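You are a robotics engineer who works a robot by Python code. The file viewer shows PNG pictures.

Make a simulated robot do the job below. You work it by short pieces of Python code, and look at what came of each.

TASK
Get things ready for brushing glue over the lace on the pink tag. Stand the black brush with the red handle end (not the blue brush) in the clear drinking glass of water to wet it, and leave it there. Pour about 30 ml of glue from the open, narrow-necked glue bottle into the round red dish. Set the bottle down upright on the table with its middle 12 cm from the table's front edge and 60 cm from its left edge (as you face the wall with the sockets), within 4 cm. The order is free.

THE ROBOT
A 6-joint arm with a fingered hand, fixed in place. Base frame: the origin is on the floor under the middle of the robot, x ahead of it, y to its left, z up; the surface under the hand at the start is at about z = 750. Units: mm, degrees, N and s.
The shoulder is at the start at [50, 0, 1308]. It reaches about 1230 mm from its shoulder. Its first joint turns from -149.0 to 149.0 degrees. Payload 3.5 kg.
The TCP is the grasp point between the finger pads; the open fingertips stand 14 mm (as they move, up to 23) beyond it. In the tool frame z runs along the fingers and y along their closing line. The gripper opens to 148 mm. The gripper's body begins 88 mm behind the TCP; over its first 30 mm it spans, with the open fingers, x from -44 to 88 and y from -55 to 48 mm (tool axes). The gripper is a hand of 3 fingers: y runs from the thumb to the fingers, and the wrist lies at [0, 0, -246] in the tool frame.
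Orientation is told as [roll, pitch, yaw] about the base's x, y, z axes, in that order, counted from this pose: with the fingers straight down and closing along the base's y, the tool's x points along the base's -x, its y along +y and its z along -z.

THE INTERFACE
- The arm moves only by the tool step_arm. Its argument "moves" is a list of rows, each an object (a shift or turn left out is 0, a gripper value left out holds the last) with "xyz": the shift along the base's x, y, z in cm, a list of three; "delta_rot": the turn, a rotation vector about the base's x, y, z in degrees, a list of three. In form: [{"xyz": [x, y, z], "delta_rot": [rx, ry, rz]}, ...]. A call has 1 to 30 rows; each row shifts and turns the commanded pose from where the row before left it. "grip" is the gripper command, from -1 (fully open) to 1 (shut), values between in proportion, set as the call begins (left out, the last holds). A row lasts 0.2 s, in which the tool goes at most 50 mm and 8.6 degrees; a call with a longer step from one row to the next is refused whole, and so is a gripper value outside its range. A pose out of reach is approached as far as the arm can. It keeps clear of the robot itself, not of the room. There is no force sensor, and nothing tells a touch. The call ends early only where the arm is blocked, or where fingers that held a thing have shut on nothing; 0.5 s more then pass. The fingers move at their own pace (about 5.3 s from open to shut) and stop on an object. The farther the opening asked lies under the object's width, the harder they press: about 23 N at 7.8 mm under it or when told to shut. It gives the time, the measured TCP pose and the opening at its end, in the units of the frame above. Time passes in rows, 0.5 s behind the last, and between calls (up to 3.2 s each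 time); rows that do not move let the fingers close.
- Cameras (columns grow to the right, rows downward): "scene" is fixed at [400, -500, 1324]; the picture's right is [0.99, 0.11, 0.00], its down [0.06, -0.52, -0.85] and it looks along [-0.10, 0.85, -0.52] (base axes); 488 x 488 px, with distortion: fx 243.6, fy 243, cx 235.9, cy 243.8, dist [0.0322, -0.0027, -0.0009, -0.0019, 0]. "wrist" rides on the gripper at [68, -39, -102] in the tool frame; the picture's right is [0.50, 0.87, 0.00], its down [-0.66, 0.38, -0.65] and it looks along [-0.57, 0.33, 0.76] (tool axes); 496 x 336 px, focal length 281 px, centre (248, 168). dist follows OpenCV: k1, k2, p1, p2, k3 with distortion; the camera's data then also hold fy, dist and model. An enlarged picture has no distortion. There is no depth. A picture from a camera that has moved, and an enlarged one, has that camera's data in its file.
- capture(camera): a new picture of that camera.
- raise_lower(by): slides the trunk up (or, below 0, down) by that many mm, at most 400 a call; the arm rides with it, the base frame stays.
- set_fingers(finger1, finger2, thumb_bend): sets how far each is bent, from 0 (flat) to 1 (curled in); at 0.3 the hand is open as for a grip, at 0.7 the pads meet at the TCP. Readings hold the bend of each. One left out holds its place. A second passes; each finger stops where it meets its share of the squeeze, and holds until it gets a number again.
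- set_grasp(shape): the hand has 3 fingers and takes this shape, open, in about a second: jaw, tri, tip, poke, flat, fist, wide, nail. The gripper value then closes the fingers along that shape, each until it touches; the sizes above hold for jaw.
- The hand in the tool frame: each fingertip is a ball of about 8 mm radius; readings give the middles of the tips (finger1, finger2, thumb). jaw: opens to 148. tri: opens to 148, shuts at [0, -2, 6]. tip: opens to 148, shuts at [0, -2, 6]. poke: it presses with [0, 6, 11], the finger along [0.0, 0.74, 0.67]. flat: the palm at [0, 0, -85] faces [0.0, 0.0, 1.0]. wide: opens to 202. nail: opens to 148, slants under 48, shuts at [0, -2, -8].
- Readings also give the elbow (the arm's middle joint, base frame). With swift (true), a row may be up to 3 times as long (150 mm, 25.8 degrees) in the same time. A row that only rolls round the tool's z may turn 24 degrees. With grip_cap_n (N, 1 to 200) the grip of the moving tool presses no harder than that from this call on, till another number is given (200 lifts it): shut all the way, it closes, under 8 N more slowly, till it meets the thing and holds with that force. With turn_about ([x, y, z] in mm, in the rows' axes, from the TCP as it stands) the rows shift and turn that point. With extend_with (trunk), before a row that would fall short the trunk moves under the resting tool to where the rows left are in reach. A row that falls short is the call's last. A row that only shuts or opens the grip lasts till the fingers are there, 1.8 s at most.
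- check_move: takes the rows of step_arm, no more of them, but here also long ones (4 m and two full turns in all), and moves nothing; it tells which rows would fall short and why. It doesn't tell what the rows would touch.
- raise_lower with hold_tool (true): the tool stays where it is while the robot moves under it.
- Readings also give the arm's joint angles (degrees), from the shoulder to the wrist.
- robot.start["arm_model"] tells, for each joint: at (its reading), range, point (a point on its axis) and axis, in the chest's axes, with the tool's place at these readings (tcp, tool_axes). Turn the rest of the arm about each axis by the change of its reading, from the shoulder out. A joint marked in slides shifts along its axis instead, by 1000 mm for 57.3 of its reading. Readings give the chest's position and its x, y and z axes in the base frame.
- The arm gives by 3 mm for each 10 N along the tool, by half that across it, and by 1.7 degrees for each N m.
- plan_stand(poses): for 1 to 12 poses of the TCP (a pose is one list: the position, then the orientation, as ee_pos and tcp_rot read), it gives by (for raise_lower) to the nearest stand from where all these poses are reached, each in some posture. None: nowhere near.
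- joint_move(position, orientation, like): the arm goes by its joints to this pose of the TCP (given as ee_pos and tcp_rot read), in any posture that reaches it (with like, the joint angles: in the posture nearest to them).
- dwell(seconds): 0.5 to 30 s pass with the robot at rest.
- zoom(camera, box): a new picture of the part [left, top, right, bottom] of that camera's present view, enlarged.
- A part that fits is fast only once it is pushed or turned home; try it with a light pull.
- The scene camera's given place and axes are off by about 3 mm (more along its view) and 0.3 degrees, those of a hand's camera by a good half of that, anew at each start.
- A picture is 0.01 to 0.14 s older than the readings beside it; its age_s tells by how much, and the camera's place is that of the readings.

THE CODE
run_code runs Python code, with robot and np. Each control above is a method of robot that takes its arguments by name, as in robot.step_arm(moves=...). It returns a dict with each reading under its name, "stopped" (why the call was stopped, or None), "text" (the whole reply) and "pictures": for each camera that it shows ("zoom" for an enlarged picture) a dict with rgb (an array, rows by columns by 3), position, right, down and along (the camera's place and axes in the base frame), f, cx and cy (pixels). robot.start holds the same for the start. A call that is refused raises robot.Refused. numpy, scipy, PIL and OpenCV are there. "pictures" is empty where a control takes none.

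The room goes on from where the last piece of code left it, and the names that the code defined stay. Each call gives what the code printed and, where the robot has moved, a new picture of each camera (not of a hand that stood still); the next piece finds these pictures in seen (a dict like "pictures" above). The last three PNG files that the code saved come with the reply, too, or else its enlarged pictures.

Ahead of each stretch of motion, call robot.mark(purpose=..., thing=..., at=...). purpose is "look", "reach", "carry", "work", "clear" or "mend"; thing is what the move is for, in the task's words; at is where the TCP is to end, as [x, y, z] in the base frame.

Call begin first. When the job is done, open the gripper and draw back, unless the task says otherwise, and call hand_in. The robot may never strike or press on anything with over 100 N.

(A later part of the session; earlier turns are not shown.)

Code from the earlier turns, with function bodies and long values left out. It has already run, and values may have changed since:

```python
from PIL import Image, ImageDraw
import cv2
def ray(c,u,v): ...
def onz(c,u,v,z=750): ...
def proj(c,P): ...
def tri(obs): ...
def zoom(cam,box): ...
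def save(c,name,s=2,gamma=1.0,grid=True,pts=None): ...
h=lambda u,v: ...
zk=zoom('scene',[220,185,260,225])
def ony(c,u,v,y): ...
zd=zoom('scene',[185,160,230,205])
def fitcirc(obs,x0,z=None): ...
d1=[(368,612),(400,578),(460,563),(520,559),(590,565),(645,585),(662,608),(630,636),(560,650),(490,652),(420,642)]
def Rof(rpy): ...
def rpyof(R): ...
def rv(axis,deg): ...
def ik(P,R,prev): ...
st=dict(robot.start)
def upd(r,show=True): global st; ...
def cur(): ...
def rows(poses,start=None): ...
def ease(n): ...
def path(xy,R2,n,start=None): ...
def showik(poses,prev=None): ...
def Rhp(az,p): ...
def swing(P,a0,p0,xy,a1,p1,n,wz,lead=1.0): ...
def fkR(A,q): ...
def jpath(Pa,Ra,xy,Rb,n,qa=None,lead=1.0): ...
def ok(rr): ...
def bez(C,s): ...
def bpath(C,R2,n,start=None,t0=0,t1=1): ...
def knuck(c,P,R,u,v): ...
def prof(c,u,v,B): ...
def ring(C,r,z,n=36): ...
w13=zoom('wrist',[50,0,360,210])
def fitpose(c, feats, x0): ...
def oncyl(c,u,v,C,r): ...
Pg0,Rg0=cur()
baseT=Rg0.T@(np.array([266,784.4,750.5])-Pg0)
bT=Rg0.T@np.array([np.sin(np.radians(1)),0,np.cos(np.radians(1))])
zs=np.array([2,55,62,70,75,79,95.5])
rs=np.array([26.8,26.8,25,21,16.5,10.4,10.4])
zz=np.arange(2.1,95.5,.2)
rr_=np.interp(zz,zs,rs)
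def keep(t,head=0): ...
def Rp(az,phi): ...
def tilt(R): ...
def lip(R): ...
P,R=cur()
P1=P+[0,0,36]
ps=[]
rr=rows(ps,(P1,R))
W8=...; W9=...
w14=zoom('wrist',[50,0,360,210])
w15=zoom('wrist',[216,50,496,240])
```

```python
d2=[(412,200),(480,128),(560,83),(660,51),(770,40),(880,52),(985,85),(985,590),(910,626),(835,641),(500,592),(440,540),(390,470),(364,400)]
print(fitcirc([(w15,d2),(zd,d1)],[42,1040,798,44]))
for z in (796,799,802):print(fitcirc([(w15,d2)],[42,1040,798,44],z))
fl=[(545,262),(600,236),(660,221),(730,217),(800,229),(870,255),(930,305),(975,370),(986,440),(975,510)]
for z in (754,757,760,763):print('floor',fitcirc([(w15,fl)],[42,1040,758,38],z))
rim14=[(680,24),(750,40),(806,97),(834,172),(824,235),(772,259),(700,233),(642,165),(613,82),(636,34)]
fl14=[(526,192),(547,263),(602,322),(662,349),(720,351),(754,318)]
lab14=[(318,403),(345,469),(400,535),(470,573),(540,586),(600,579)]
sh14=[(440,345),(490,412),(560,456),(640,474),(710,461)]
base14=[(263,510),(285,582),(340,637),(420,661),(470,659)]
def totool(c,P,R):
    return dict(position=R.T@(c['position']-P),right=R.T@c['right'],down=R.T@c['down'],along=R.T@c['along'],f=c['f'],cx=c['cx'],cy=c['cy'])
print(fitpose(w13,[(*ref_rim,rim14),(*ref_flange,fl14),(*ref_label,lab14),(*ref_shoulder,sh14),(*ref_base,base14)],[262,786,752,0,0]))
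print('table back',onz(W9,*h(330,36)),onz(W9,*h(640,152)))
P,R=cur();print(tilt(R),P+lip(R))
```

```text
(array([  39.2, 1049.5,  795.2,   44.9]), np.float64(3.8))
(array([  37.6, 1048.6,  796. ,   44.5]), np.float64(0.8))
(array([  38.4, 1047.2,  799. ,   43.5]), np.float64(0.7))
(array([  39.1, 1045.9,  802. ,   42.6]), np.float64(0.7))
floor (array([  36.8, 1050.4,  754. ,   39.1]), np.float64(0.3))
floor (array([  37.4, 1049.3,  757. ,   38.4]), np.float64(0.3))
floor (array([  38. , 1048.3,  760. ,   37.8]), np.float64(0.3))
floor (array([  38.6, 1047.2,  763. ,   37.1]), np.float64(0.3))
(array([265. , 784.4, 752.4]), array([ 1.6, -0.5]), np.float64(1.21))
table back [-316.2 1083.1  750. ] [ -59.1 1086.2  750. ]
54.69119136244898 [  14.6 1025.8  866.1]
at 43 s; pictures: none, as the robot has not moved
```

```python
b_=np.array([np.tan(np.radians(1.6)),np.tan(np.radians(-.5)),1]);bT=Rg0.T@(b_/np.linalg.norm(b_));baseT=Rg0.T@(np.array([266,784.4,750.])-Pg0)
LIP=np.array([33.,1043.]);phi=58
def pourpose(ph,z): R=Rp(145,ph);return np.r_[LIP-lip(R)[:2],z],R
P,R=cur();ZP=P[2];Pe,Re=pourpose(86,ZP)
ps=[(P+(Pe-P)*min(1,s*1.3),Rp(145,58+28*s)) for s in ease(11)]
rr=rows(ps);phi=86
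def snap(name,box=(216,0,496,190)):
    c=zoom('wrist',box);save(c,name,gamma=.7);return c
if ok(rr):
    robot.mark(purpose='work',thing='pour glue into the round red dish',at=[float(v) for v in Pe])
    upd(robot.step_arm(moves=rr))
    P,R=cur();print(tilt(R),P+lip(R))
    p1=snap('p1.png')
```

```text
0.21 3.2 every row is in reach
{'stopped': None, 'time_s': 45.0, 'ee_pos': [0.3, 1009.2, 829.5], 'tcp_rot': [-67.8, 3.8, -123.9], 'finger_gap': 51.7, 'bend': [0.63, 0.63, 0.54], 'fingertips': [[16.2, 12.9, 6.9], [-17.0, 12.2, 7.2], [-0.1, -51.1, 11.3]], 'joint angles': [-81.2, 0.0, 12.4, 13.2, 65.5, -65.6, 96.6], 'chest position': [-0.2, -0.1, 923.2]}
79.6898219106591 [  34.3 1043.3  844.7]
at 46 s; pictures: scene, wrist, p1.png
```

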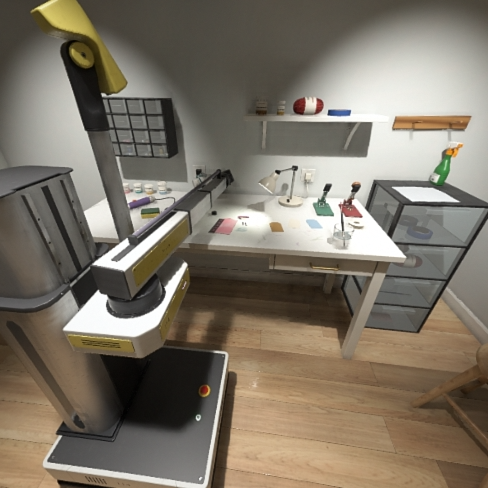

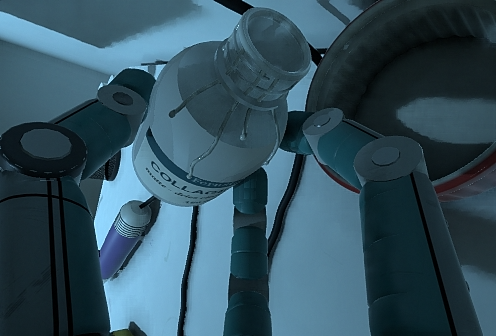

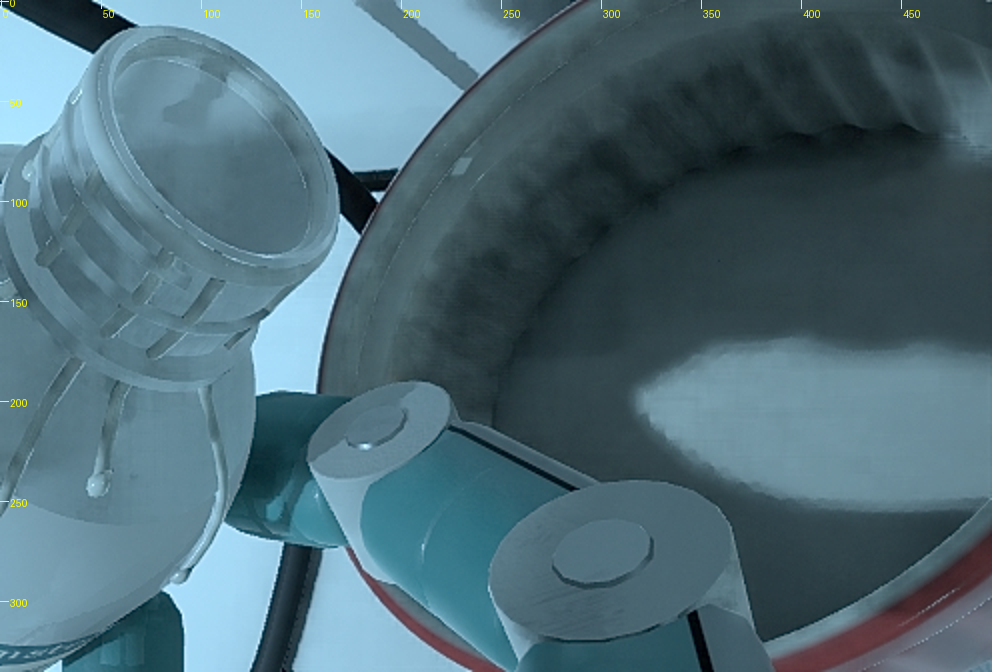

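```python
q1=zoom('wrist',[50,0,360,210]);save(q1,'q1.png',gamma=1)
def tiltto(ph,n,hold=0):
    global phi
    s0=pourpose(phi,ZP);ps=[pourpose(phi+(ph-phi)*(i+1)/n,ZP) for i in range(n)]
    r=robot.step_arm(moves=rows(ps,s0)+[{}]*hold);upd(r,False);phi=ph
    P,R=cur();print(r['time_s'],r['stopped'],'tilt',round(tilt(R),1),'lip',P+lip(R),r['finger_gap'])
tiltto(91,4,2)
p2=snap('p2.png');q2=zoom('wrist',[50,0,360,210]);save(q2,'q2.png',gamma=1)
```

```text
48.4 None tilt 84.0 lip [  31.7 1042.2  842.7] 51.7
at 50 s; pictures: scene, wrist, q1.png, p2.png, q2.png
```

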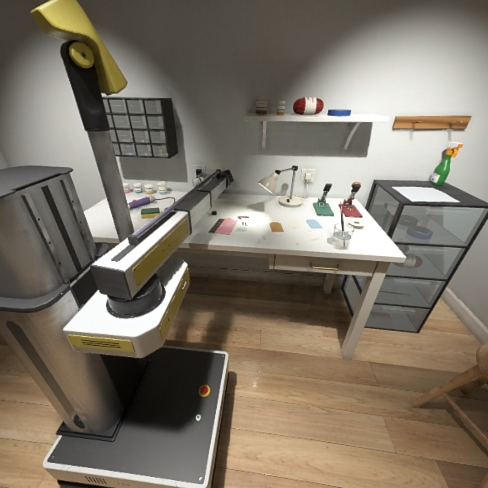

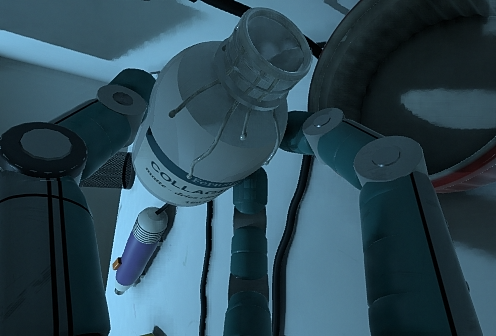

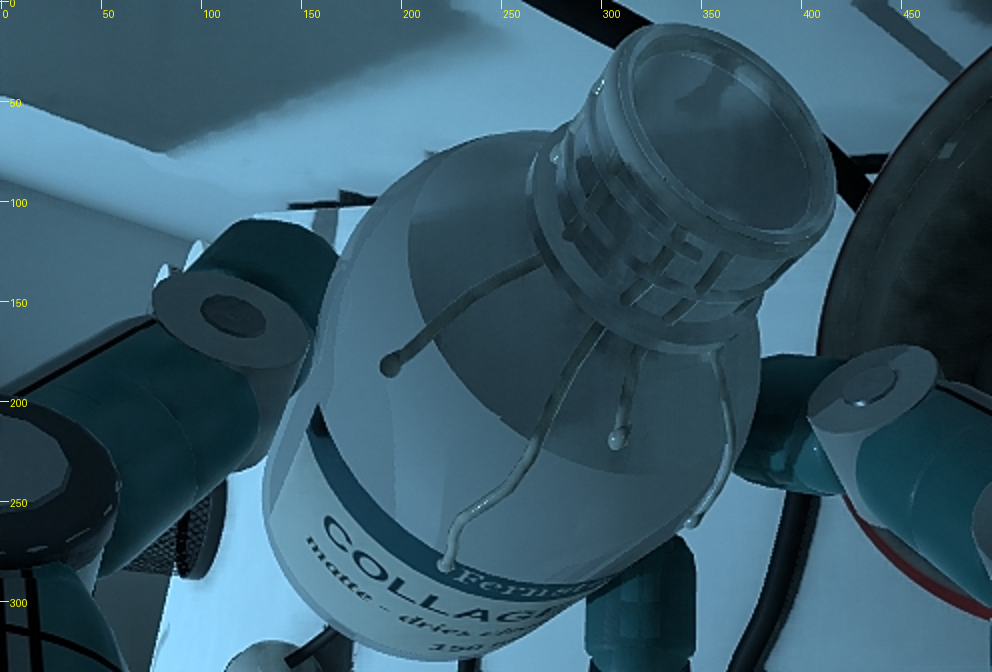

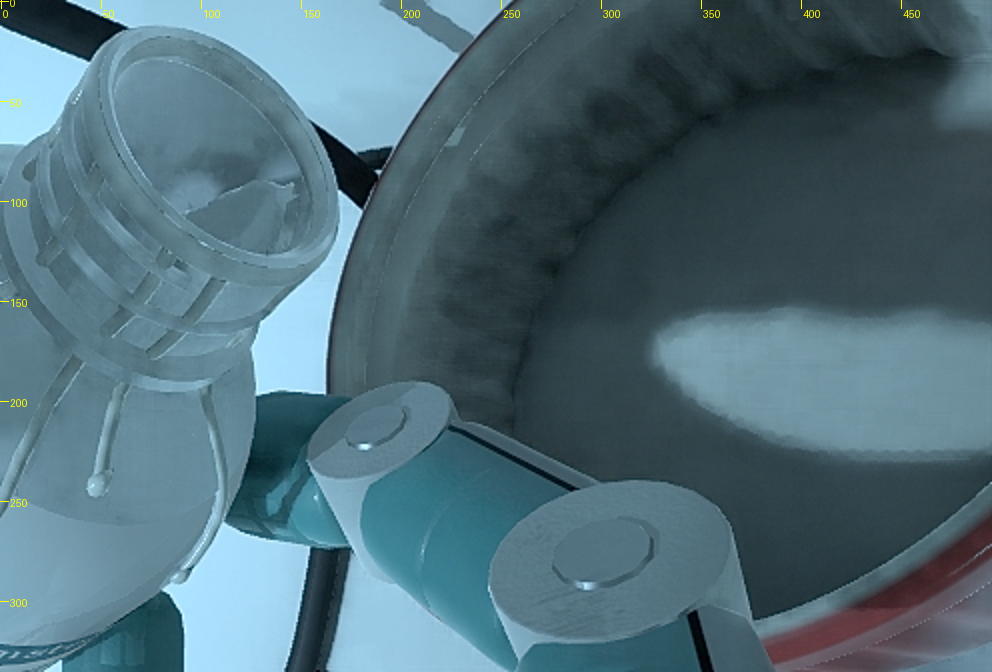

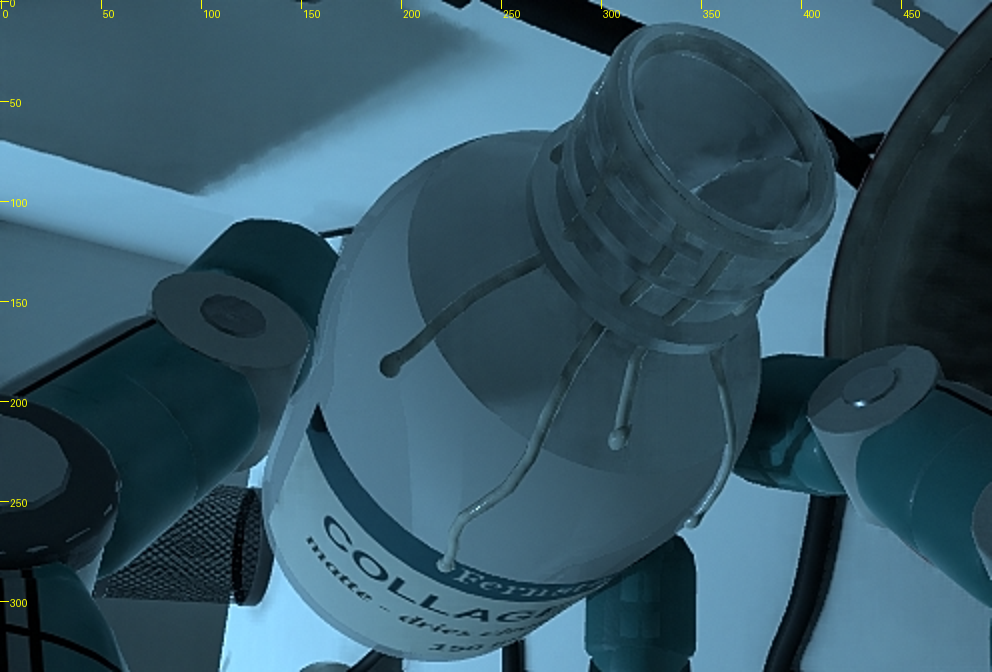

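```python
tiltto(97,5,3)
p3=snap('p3.png');q3=zoom('wrist',[50,0,360,210]);save(q3,'q3.png',gamma=1)
```

```text
52.0 None tilt 89.1 lip [  34.  1041.7  838.2] 51.7
at 54 s; pictures: scene, wrist, p3.png, q3.png
```

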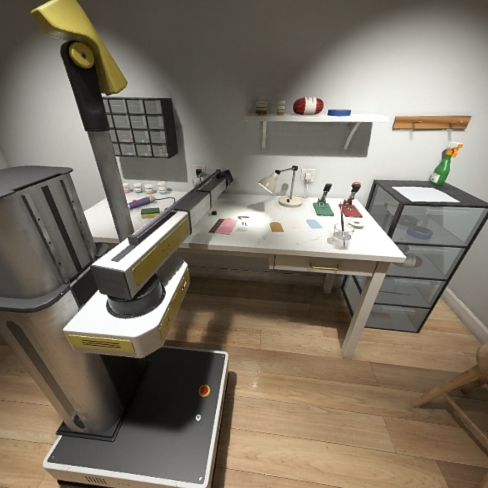

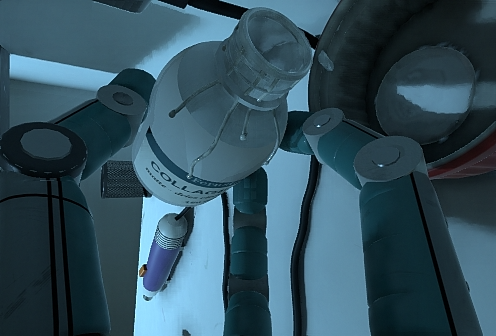

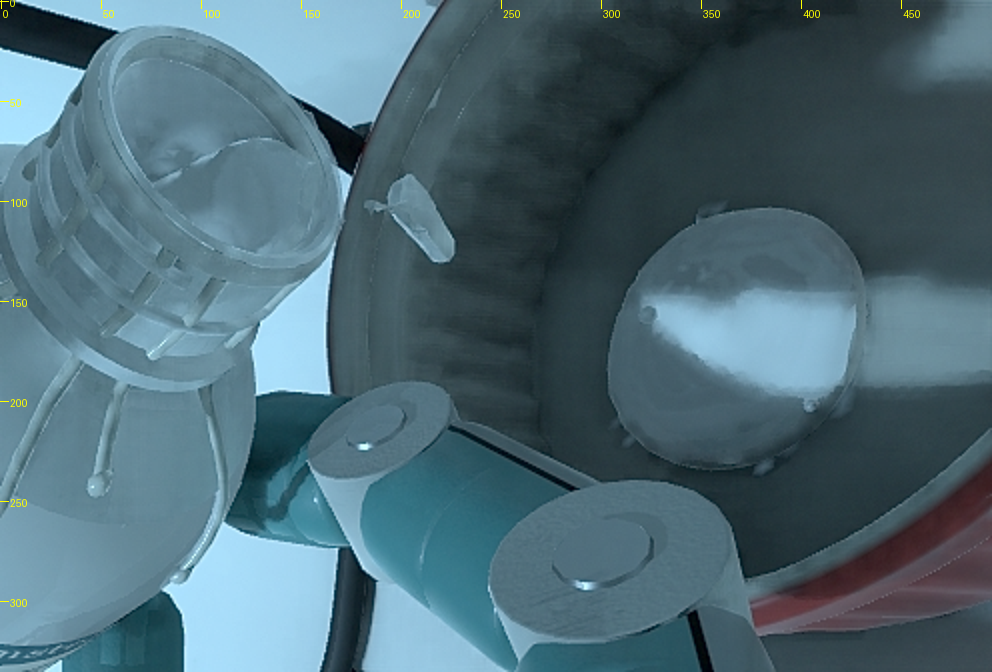

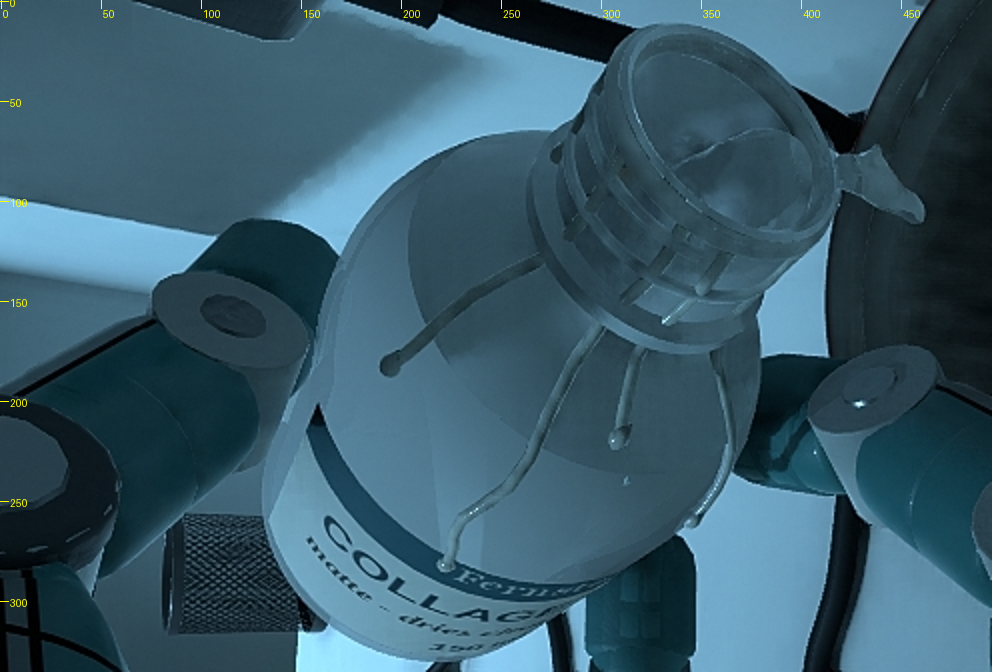

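```python
Cb,ln,_=fitpose(w13,[(*ref_rim,rim14),(*ref_flange,fl14),(*ref_label,lab14),(*ref_shoulder,sh14),(*ref_base,base14)],[262,786,752,0,0])
def camR(c): return np.stack([c['right'],c['down'],c['along']],1)
bb=np.r_[np.tan(np.radians(ln)),1];bb/=np.linalg.norm(bb)
bC=camR(w13).T@bb;oC=camR(w13).T@(Cb+bb*0.5-w13['position'])
def vol(c,u,v,rin=26.8):
    b=camR(c)@bC;o=c['position']+camR(c)@oC;p,d=ray(c,*h(u,v))
    q=(p-o)-b*((p-o)@b);e=d-b*(d@b);a=e@e;B_=q@e;t=(-B_-np.sqrt(B_*B_-a*(q@q-rin*rin)))/a;X=p+d*t
    s=np.sqrt(1-b[2]**2);dd=(o[2]+zz*b[2]-X[2])/s;k=np.clip(dd/rr_,-1,1)
    return round(np.degrees(np.arccos(b[2])),1),round((X-o)@b,1),round(X[2]-(o[2]+95*b[2]-10.4*s),1),round((rr_**2*(np.arccos(k)-k*np.sqrt(1-k*k))).sum()*.2/1000,1)
print(vol(w14,368,493),vol(w14,450,455))
print(vol(q1,393,490),vol(q1,388,430))
print(vol(q2,411,500),vol(q2,402,430))
print(vol(q3,440,520),vol(q3,428,440))
pud=[(608,360),(635,275),(700,218),(780,207),(845,245),(866,320),(835,400),(770,455),(700,467),(635,435)]
print(fitcirc([(p3,pud)],[35,1043,760,20],759))
p4=snap('p4.png');q4=zoom('wrist',[130,60,290,210]);
def enh(c,name,lo=1,hi=99):
    g=c['rgb'].astype(float).mean(2);g=cv2.GaussianBlur(g,(0,0),.8);a,b=np.percentile(g,[lo,hi]);g=np.clip((g-a)/(b-a),0,1)*255
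    save(dict(c,rgb=np.repeat(g[...,None],3,2)),name)
enh(q4,'q4.png',15,80);print(robot.capture(camera='wrist')['text'])
```

```text
(np.float64(55.2), np.float64(45.8), np.float64(-4.9), np.float64(136.9)) (np.float64(55.2), np.float64(64.6), np.float64(2.7), np.float64(152.0))
(np.float64(79.7), np.float64(50.9), np.float64(21.0), np.float64(153.6)) (np.float64(79.7), np.float64(58.9), np.float64(25.0), np.float64(159.3))
(np.float64(83.9), np.float64(52.2), np.float64(23.6), np.float64(149.8)) (np.float64(83.9), np.float64(61.2), np.float64(27.9), np.float64(158.4))
(np.float64(89.2), np.float64(52.7), np.float64(25.5), np.float64(140.2)) (np.float64(89.2), np.float64(63.8), np.float64(30.1), np.float64(152.3))
(array([  28.6, 1042.3,  759. ,   16.9]), np.float64(0.7))
taken
at 59 s; pictures: p4.png, q4.png
```

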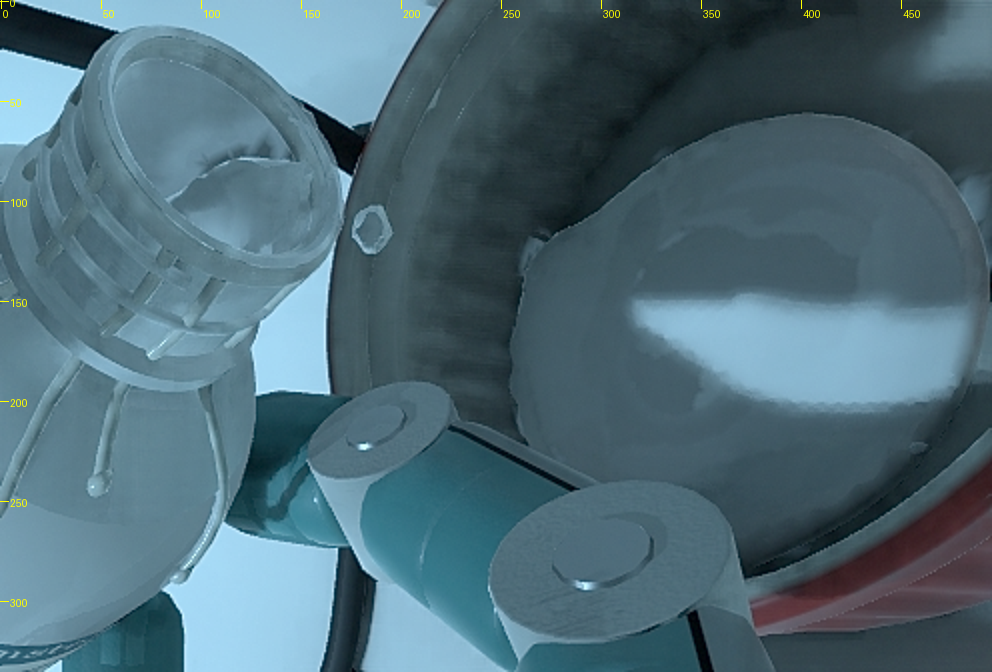

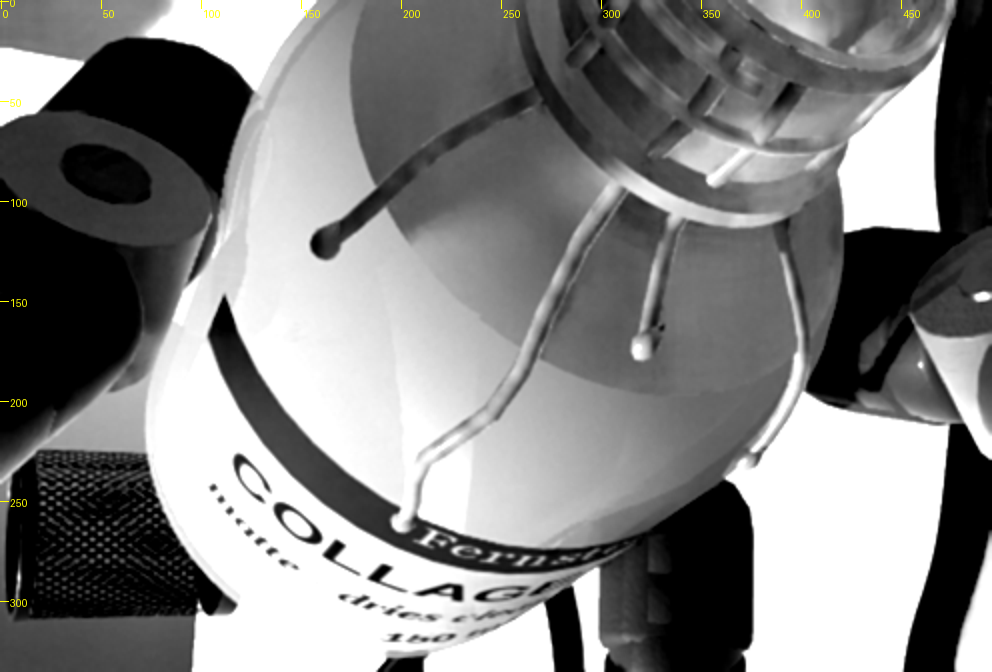

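```python
q5=zoom('wrist',[50,0,360,210]);p5=snap('p5.png')
def crop(c,box,s):
    g=c['rgb'].astype(float).mean(2);g=np.log(g+5);g=cv2.GaussianBlur(g,(0,0),.7)-cv2.GaussianBlur(g,(0,0),6)
    g=np.clip(128+g*2200,0,255).astype(np.uint8)[box[1]:box[3],box[0]:box[2]]
    return cv2.resize(g,None,fx=s,fy=s,interpolation=cv2.INTER_CUBIC)
bx=(220,160,390,310)
Image.fromarray(np.vstack([np.hstack([crop(q1,bx,3),crop(q2,bx,3)]),np.hstack([crop(q3,bx,3),crop(q5,bx,3)])])).save('m.png')
print(vol(q4,572,540),vol(q4,620,470),vol(q4,612,535))
```

```text
(np.float64(89.2), np.float64(47.6), np.float64(8.2), np.float64(74.4)) (np.float64(89.2), np.float64(64.5), np.float64(12.4), np.float64(92.2)) (np.float64(89.2), np.float64(47.3), np.float64(3.9), np.float64(56.9))
at 63 s; pictures: p5.png, m.png
```

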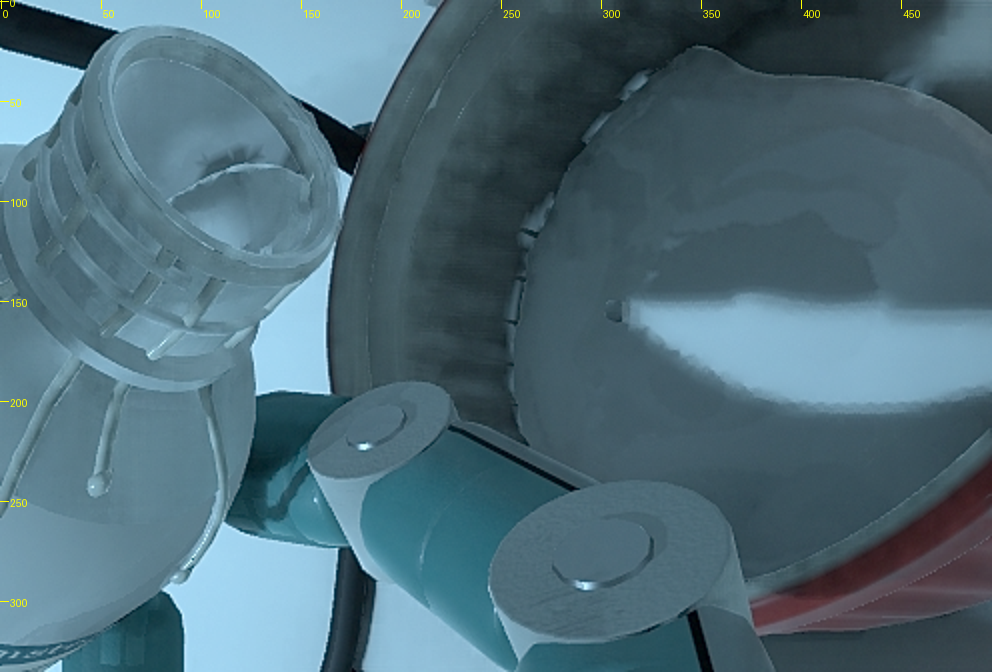

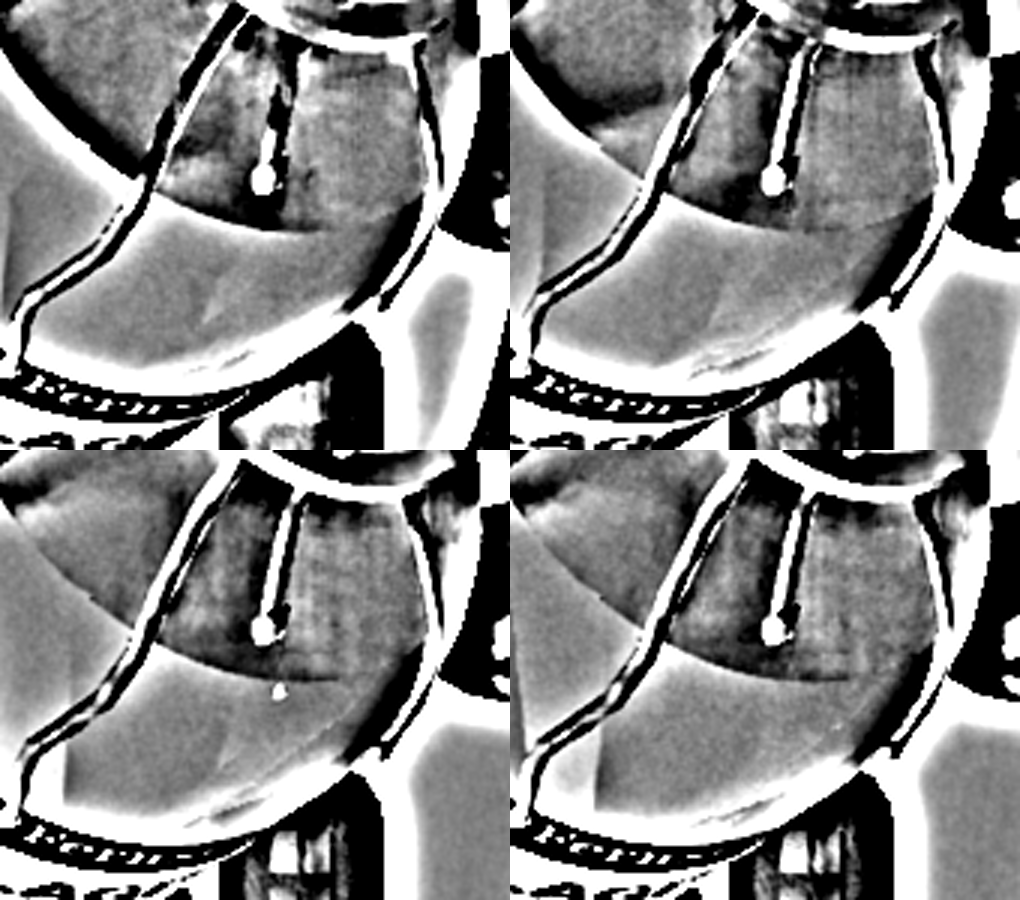

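```python
d3=[(437,5),(400,70),(365,150),(338,240),(328,330),(331,390)]
print('rim p3',fitcirc([(w15,d2),(p3,d3),(p1,[(580,3),(500,62),(420,145),(360,240),(325,340),(318,390),(370,585),(440,640),(880,645),(960,580)])],[42,1040,798,44]))
f1=[(492,420),(500,360),(540,295),(600,230),(680,178),(760,145),(860,127),(930,132)]
f3=[(545,440),(539,380),(544,290),(570,210),(620,135),(680,78),(760,35)]
print('floor',fitcirc([(w15,fl),(p1,f1),(p3,f3)],[38,1048,757,38]))
print(fitcirc([(p3,f3)],[38,1048,757,38],757),fitcirc([(p1,f1)],[38,1048,757,38],757))
def wallz(c,u,v,C,r):
    p,d=ray(c,*h(u,v));q=p[:2]-C;a=d[:2]@d[:2];b=q@d[:2];t=(-b+np.sqrt(max(0,b*b-a*(q@q-r*r))))/a;return (p+d*t)[2]
DC=np.array([37.5,1049.])
print('floor',np.array([wallz(p3,*p,DC,38.4) for p in f3]))
print('glue',np.array([wallz(p5,*p,DC,38.4) for p in [(522,430),(513,370),(522,290),(552,205),(600,125),(650,72)]]))
p6=snap('p6.png');p6b=snap('p6b.png',(340,0,496,135))
```

```text
rim p3 (array([  38.2, 1047.4,  798.7,   43.4]), np.float64(1.5))
floor (array([  38. , 1047.3,  760.6,   38.1]), np.float64(2.7))
(array([  32.5, 1048.6,  757. ,   35.4]), np.float64(0.8)) (array([  35.2, 1048.7,  757. ,   38.4]), np.float64(0.9))
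floor [760.9 758.6 758.7 759.1 758.4 757.  753.2]
glue [765.7 764.8 763.7 763.3 763.3 762.7]
at 68 s; pictures: p6.png, p6b.png
```

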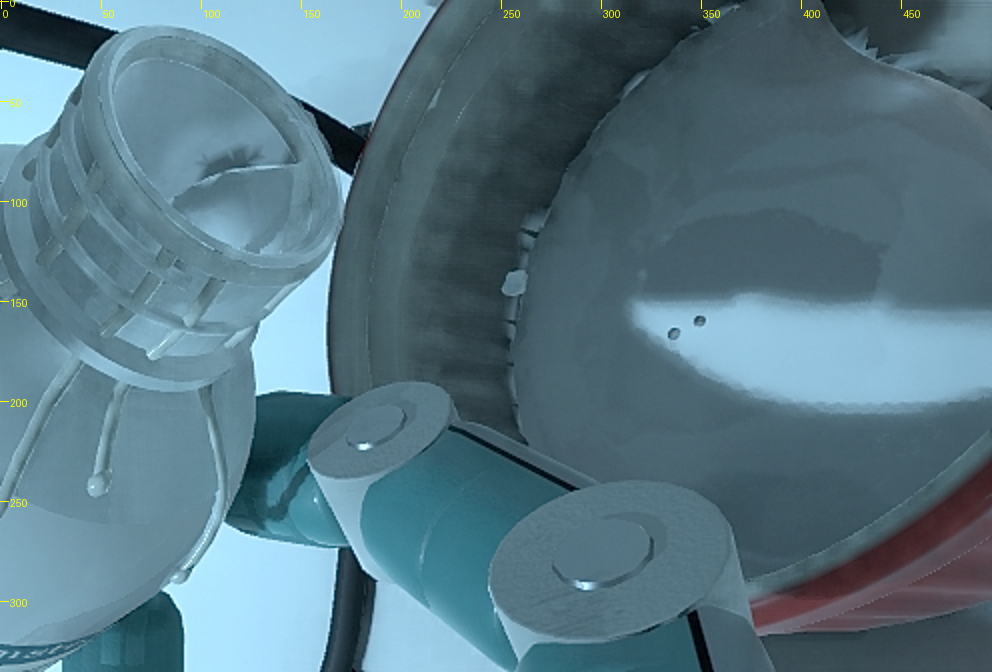

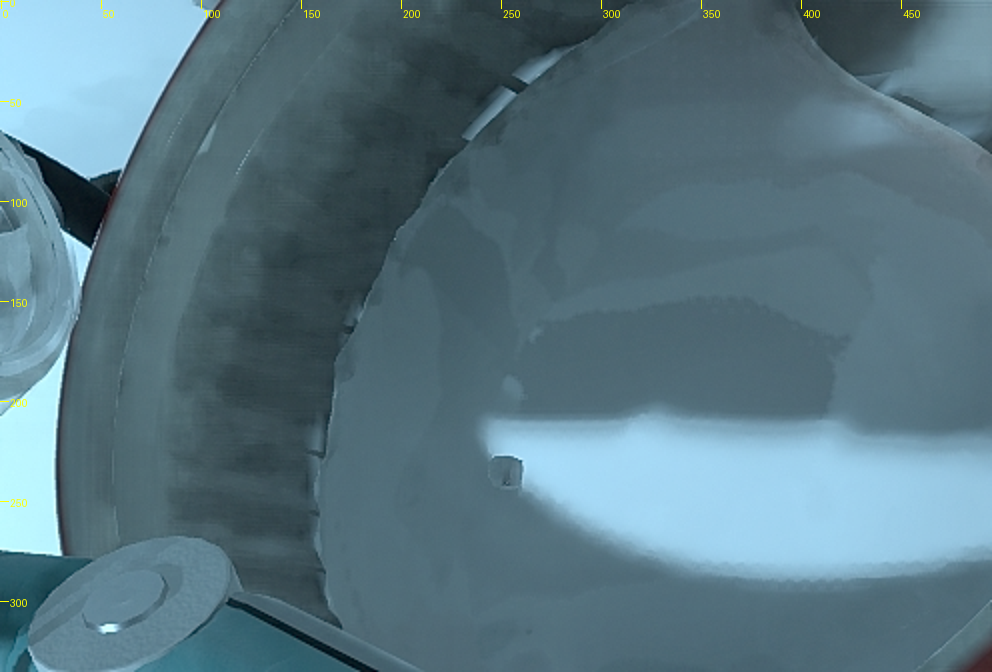

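```python
tiltto(100,3,20)
p7=snap('p7.png');p7b=snap('p7b.png',(340,0,496,135))
```

```text
76.2 None tilt 91.4 lip [  34.5 1042.6  835.4] 51.7
at 78 s; pictures: scene, wrist, p7.png, p7b.png
```

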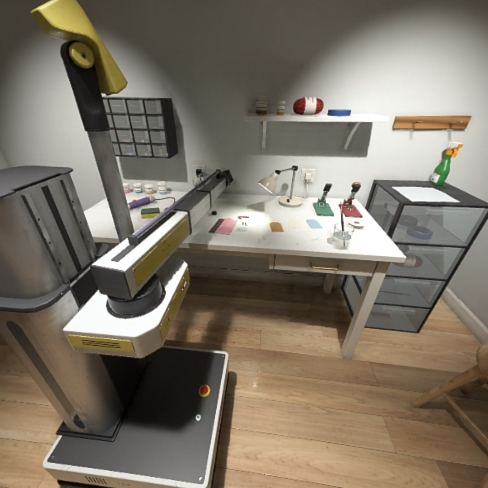

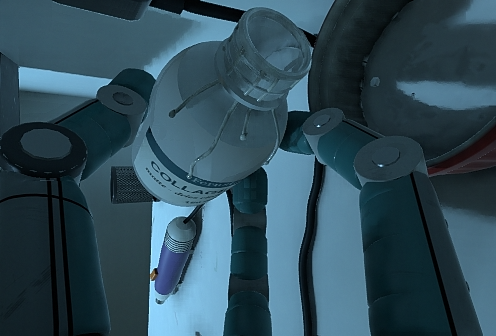

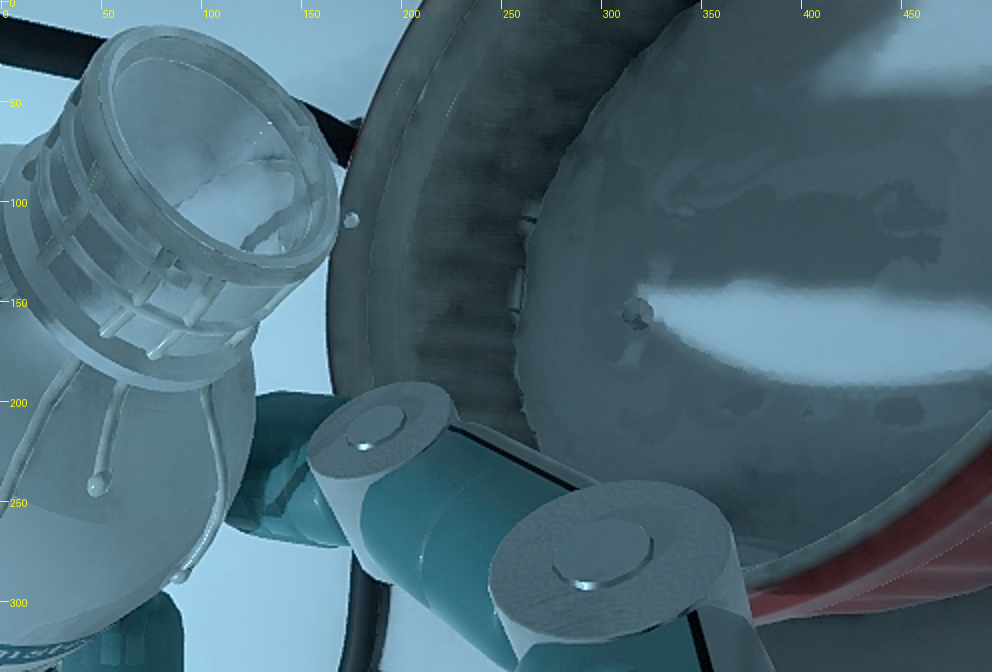

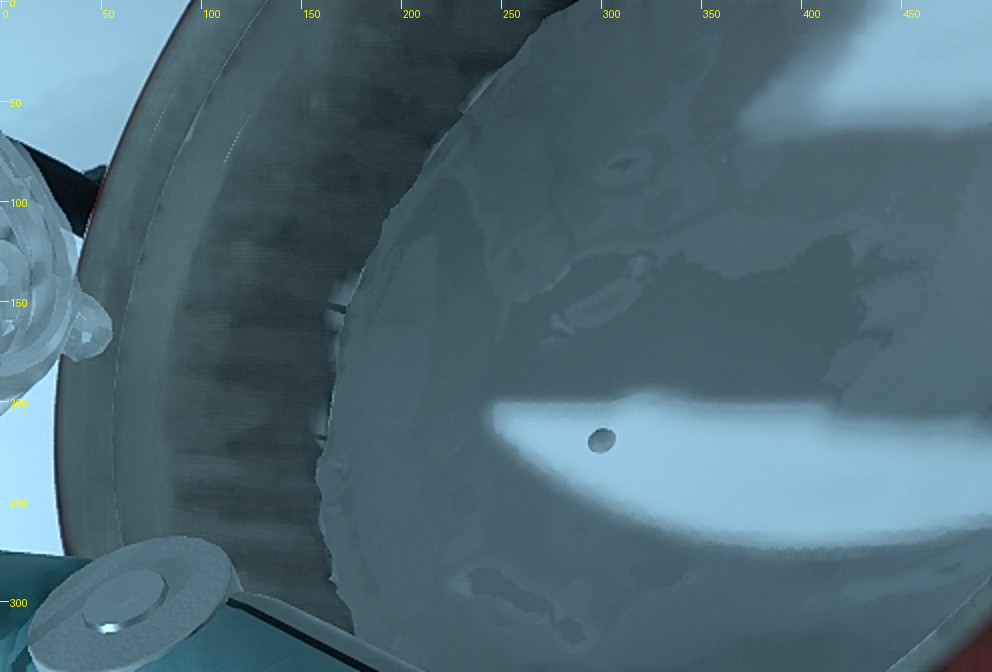

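```python
p8=snap('p8.png')
def unroll(c,C=DC):
    th=np.radians(np.linspace(90,230,420));z=np.linspace(803,748,275)
    r=np.interp(z,[748,757,786,788,797,799,803],[38.4,38.4,39.4,40.5,41,43.4,43.4])
    X=np.stack([C[0]+r[:,None]*np.cos(th),C[1]+r[:,None]*np.sin(th),z[:,None]+0*th],-1)
    uv=proj(c,X).astype(np.float32);im=cv2.remap(c['rgb'],uv[...,0],uv[...,1],cv2.INTER_CUBIC)
    im=(255*np.clip(im/110.,0,1)**.7).astype(np.uint8)
    for k in (755,760,765,770):
        y=int(round((803-k)*274/55));im[y,::12]=(255,255,0)
    return im
Image.fromarray(np.vstack([np.hstack([unroll(p2),unroll(p3)]),np.hstack([unroll(p6),unroll(p8)]),np.hstack([unroll(w15),unroll(p7)])])).resize((1260,1237),Image.BICUBIC).save('u.png')
print('glue',np.array([wallz(p7,*p,DC,38.4) for p in [(526,415),(516,350),(526,260),(555,175),(600,100),(650,40)]]))
print([ (t,[round(keep(t,hh),1) for hh in (0,1,2,3)]) for t in (79.7,84,89.15,91.55)])
```

```text
glue [765.9 765.  764.1 764.  763.8 763.7]
[(79.7, [np.float64(78.0), np.float64(82.0), np.float64(86.1), np.float64(90.3)]), (84, [np.float64(61.1), np.float64(65.1), np.float64(69.1), np.float64(73.2)]), (89.15, [np.float64(41.8), np.float64(45.5), np.float64(49.4), np.float64(53.3)]), (91.55, [np.float64(33.4), np.float64(36.9), np.float64(40.6), np.float64(44.4)])]
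at 82 s; pictures: p8.png, u.png
```

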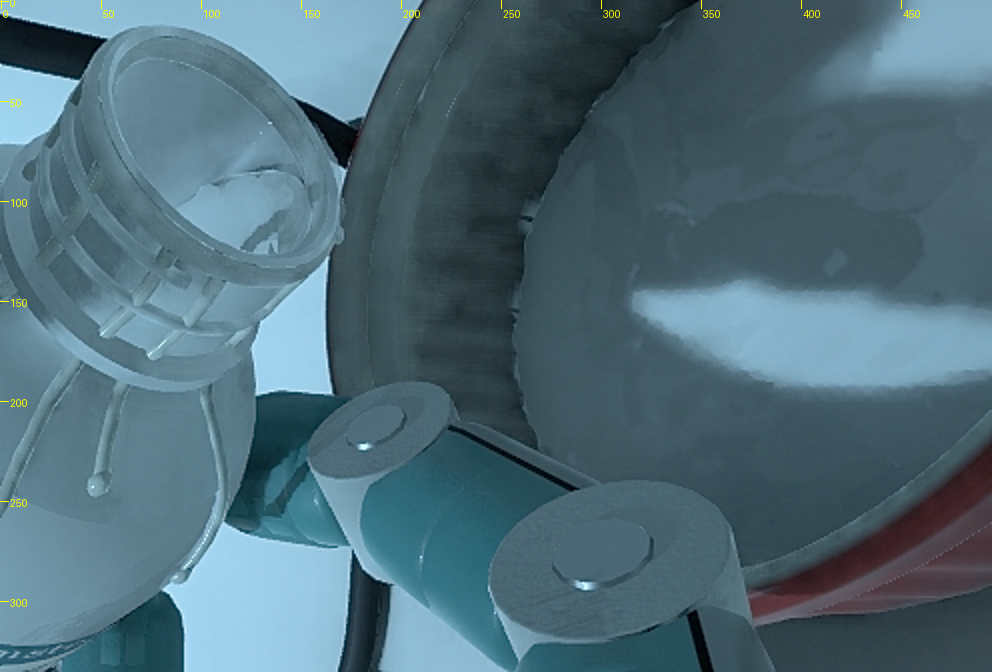

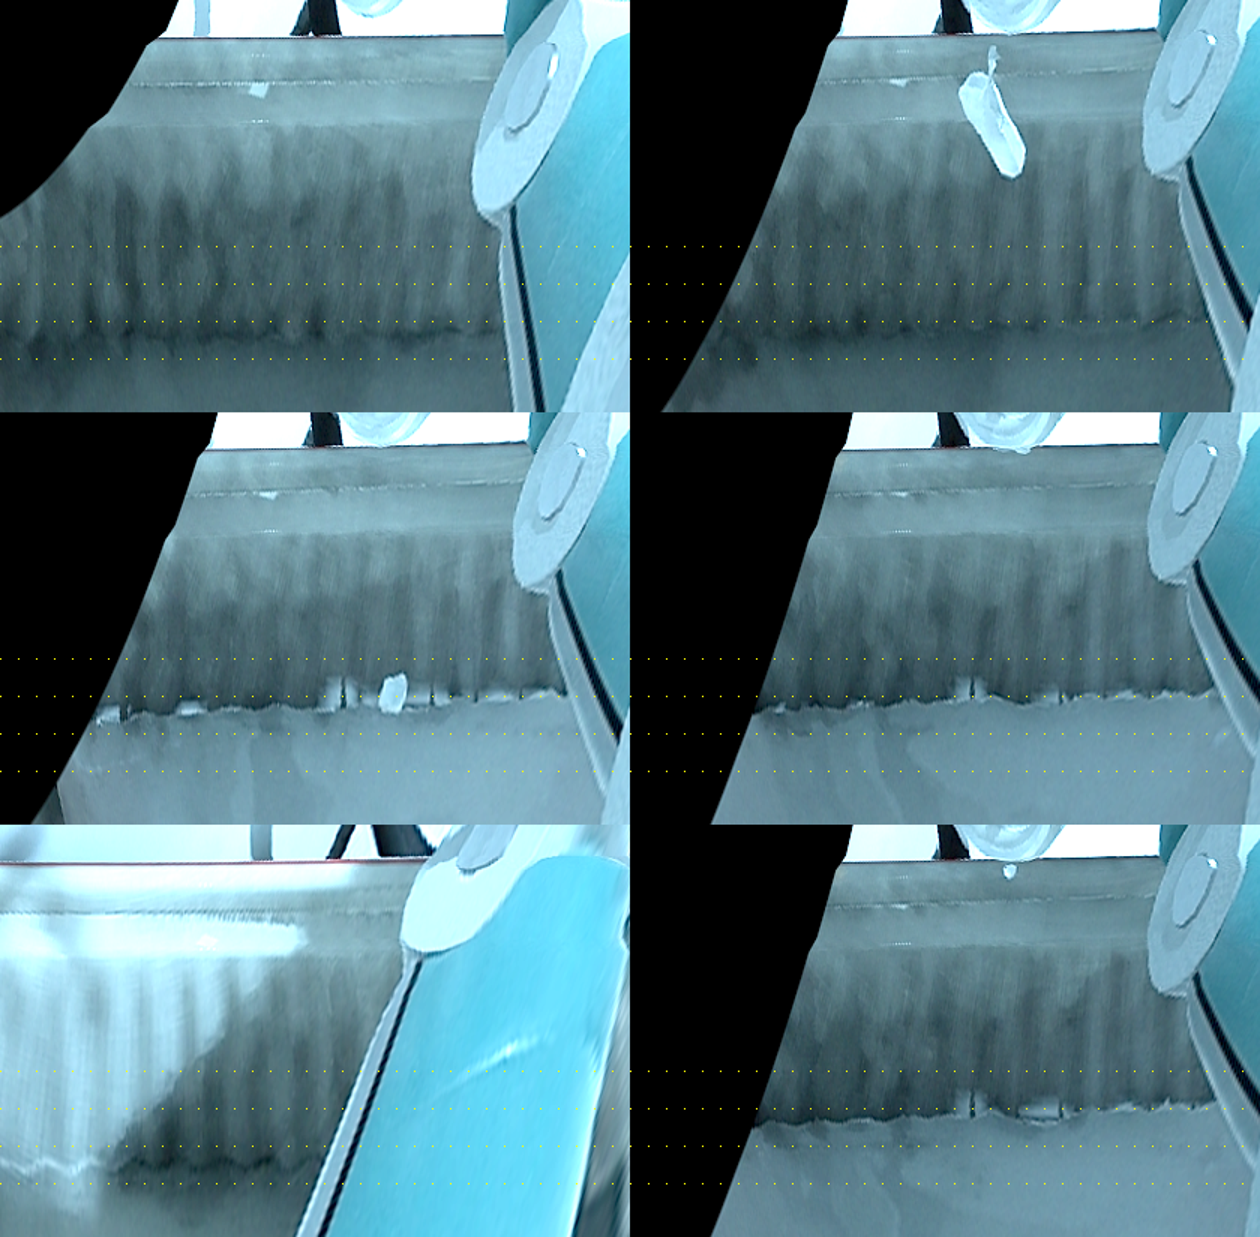

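```python
tiltto(101.1,2,15)
p9=snap('p9.png')
Image.fromarray(np.vstack([np.hstack([unroll(p3),unroll(p8)]),np.hstack([unroll(p9),unroll(p9)])])).resize((1260,825),Image.BICUBIC).save('u.png')
print(st['joint angles'])
```

```text
88.8 None tilt 92.6 lip [  33.9 1041.4  833.7] 51.7
[-81.5, 0.0, 12.4, 13.2, 65.6, -65.1, 111.8]
at 90 s; pictures: scene, wrist, p9.png, u.png
```

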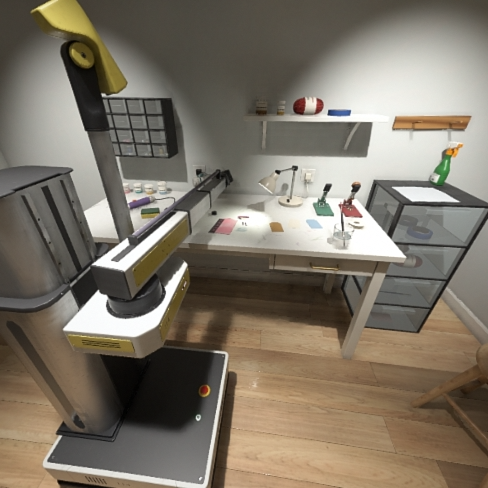

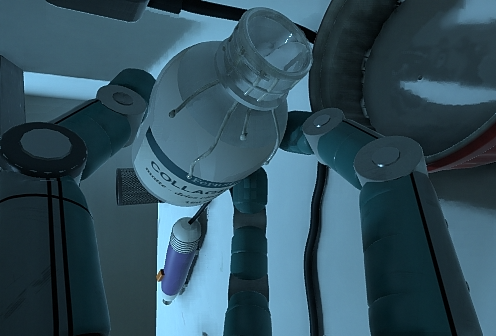

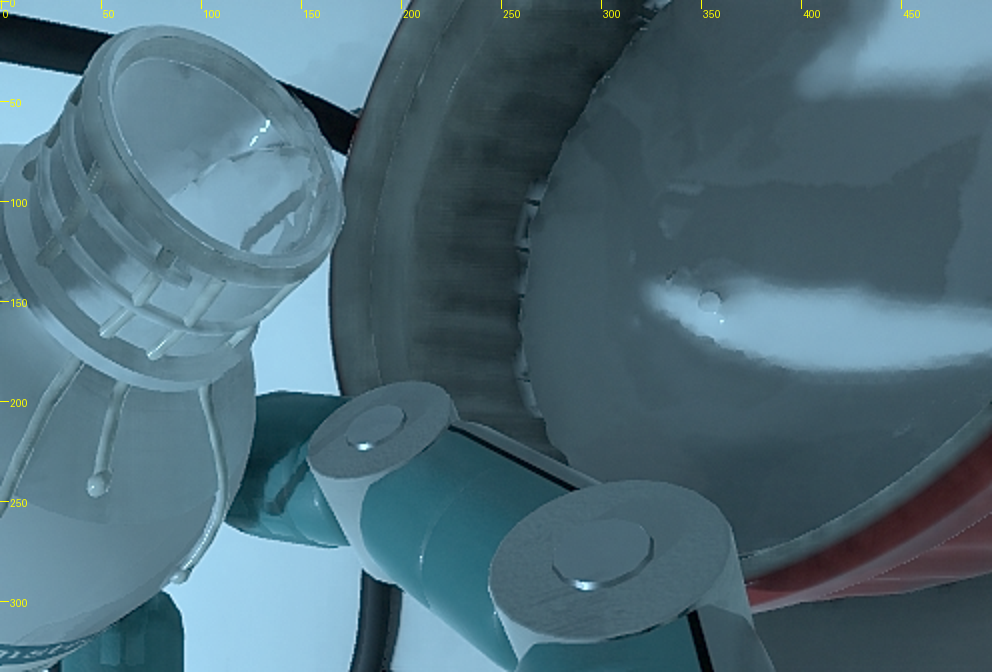

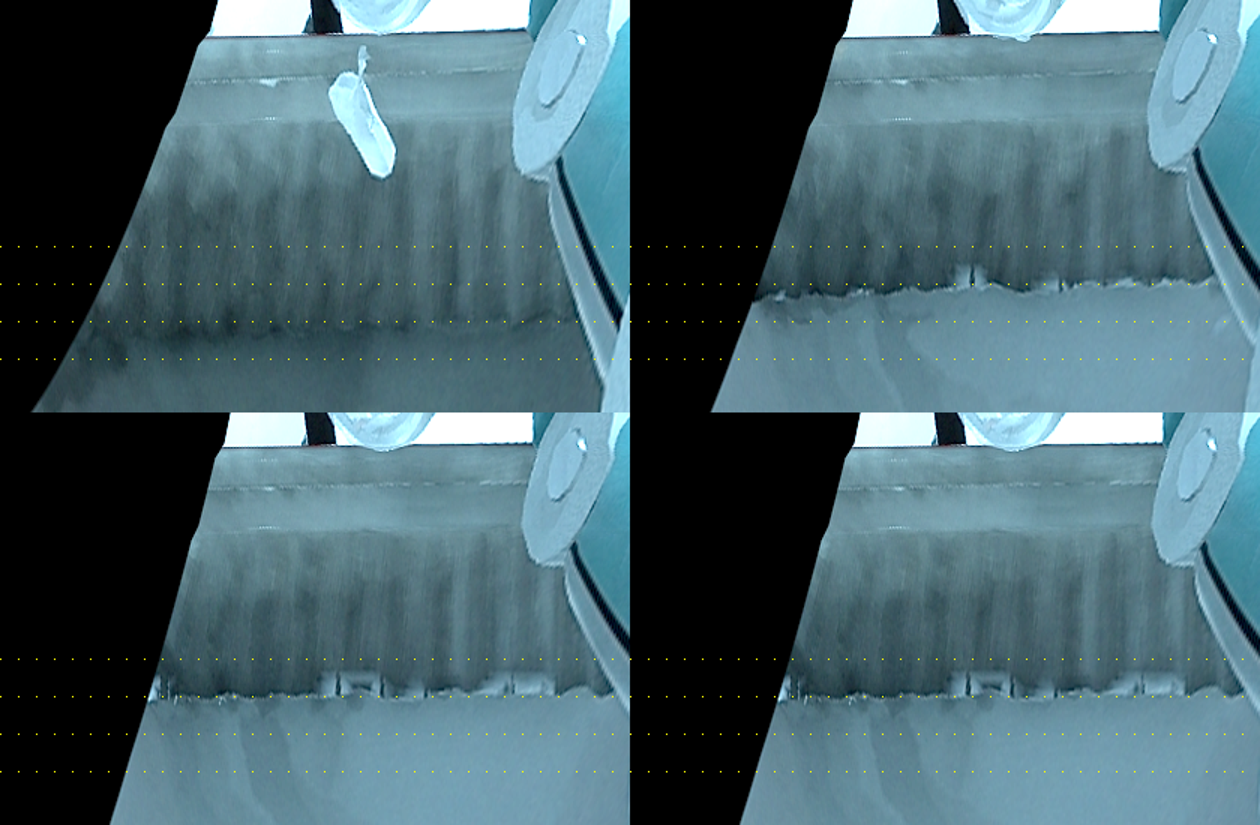

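```python
P,R=cur();s0=pourpose(phi,ZP);ps=[]
for s in ease(10):
    ph=phi+(58-phi)*s;Pp,Rr=pourpose(ph,ZP);ps.append((Pp+np.array([-7,-8,0])*s,Rr))
rr=rows(ps,s0)+[{}]*2
robot.mark(purpose='work',thing='pour glue into the round red dish',at=[float(v) for v in ps[-1][0]])
upd(robot.step_arm(moves=rr));phi=58
w16=zoom('wrist',[216,50,496,240]);save(w16,'w16.png',gamma=.6)
def unroll2(c,C=DC,mx=200):
    th=np.radians(np.linspace(-10,190,600));z=np.linspace(803,748,275)
    r=np.interp(z,[748,757,786,788,797,799,803],[38.4,38.4,39.4,40.5,41,43.4,43.4])
    X=np.stack([C[0]+r[:,None]*np.cos(th),C[1]+r[:,None]*np.sin(th),z[:,None]+0*th],-1)
    uv=proj(c,X).astype(np.float32);im=cv2.remap(c['rgb'],uv[...,0],uv[...,1],cv2.INTER_CUBIC)
    im=(255*np.clip(im/mx,0,1)**.7).astype(np.uint8)
    for k in (755,760,765,770): im[int(round((803-k)*274/55)),::12]=(255,255,0)
    return im
Image.fromarray(np.vstack([unroll2(w15),unroll2(w16)])).resize((1200,1100),Image.BICUBIC).save('u.png')
```

```text
{'stopped': None, 'time_s': 92.7, 'ee_pos': [4.2, 1005.8, 831.7], 'tcp_rot': [-64.8, 29.6, -112.2], 'finger_gap': 51.7, 'bend': [0.63, 0.63, 0.54], 'fingertips': [[16.2, 12.9, 6.9], [-17.0, 12.2, 7.2], [0.1, -51.7, 10.6]], 'joint angles': [-80.9, 0.0, 12.4, 13.1, 66.1, -65.8, 68.1], 'chest position': [-0.2, -0.1, 922.8]}
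at 93 s; pictures: scene, wrist, w16.png, u.png
```

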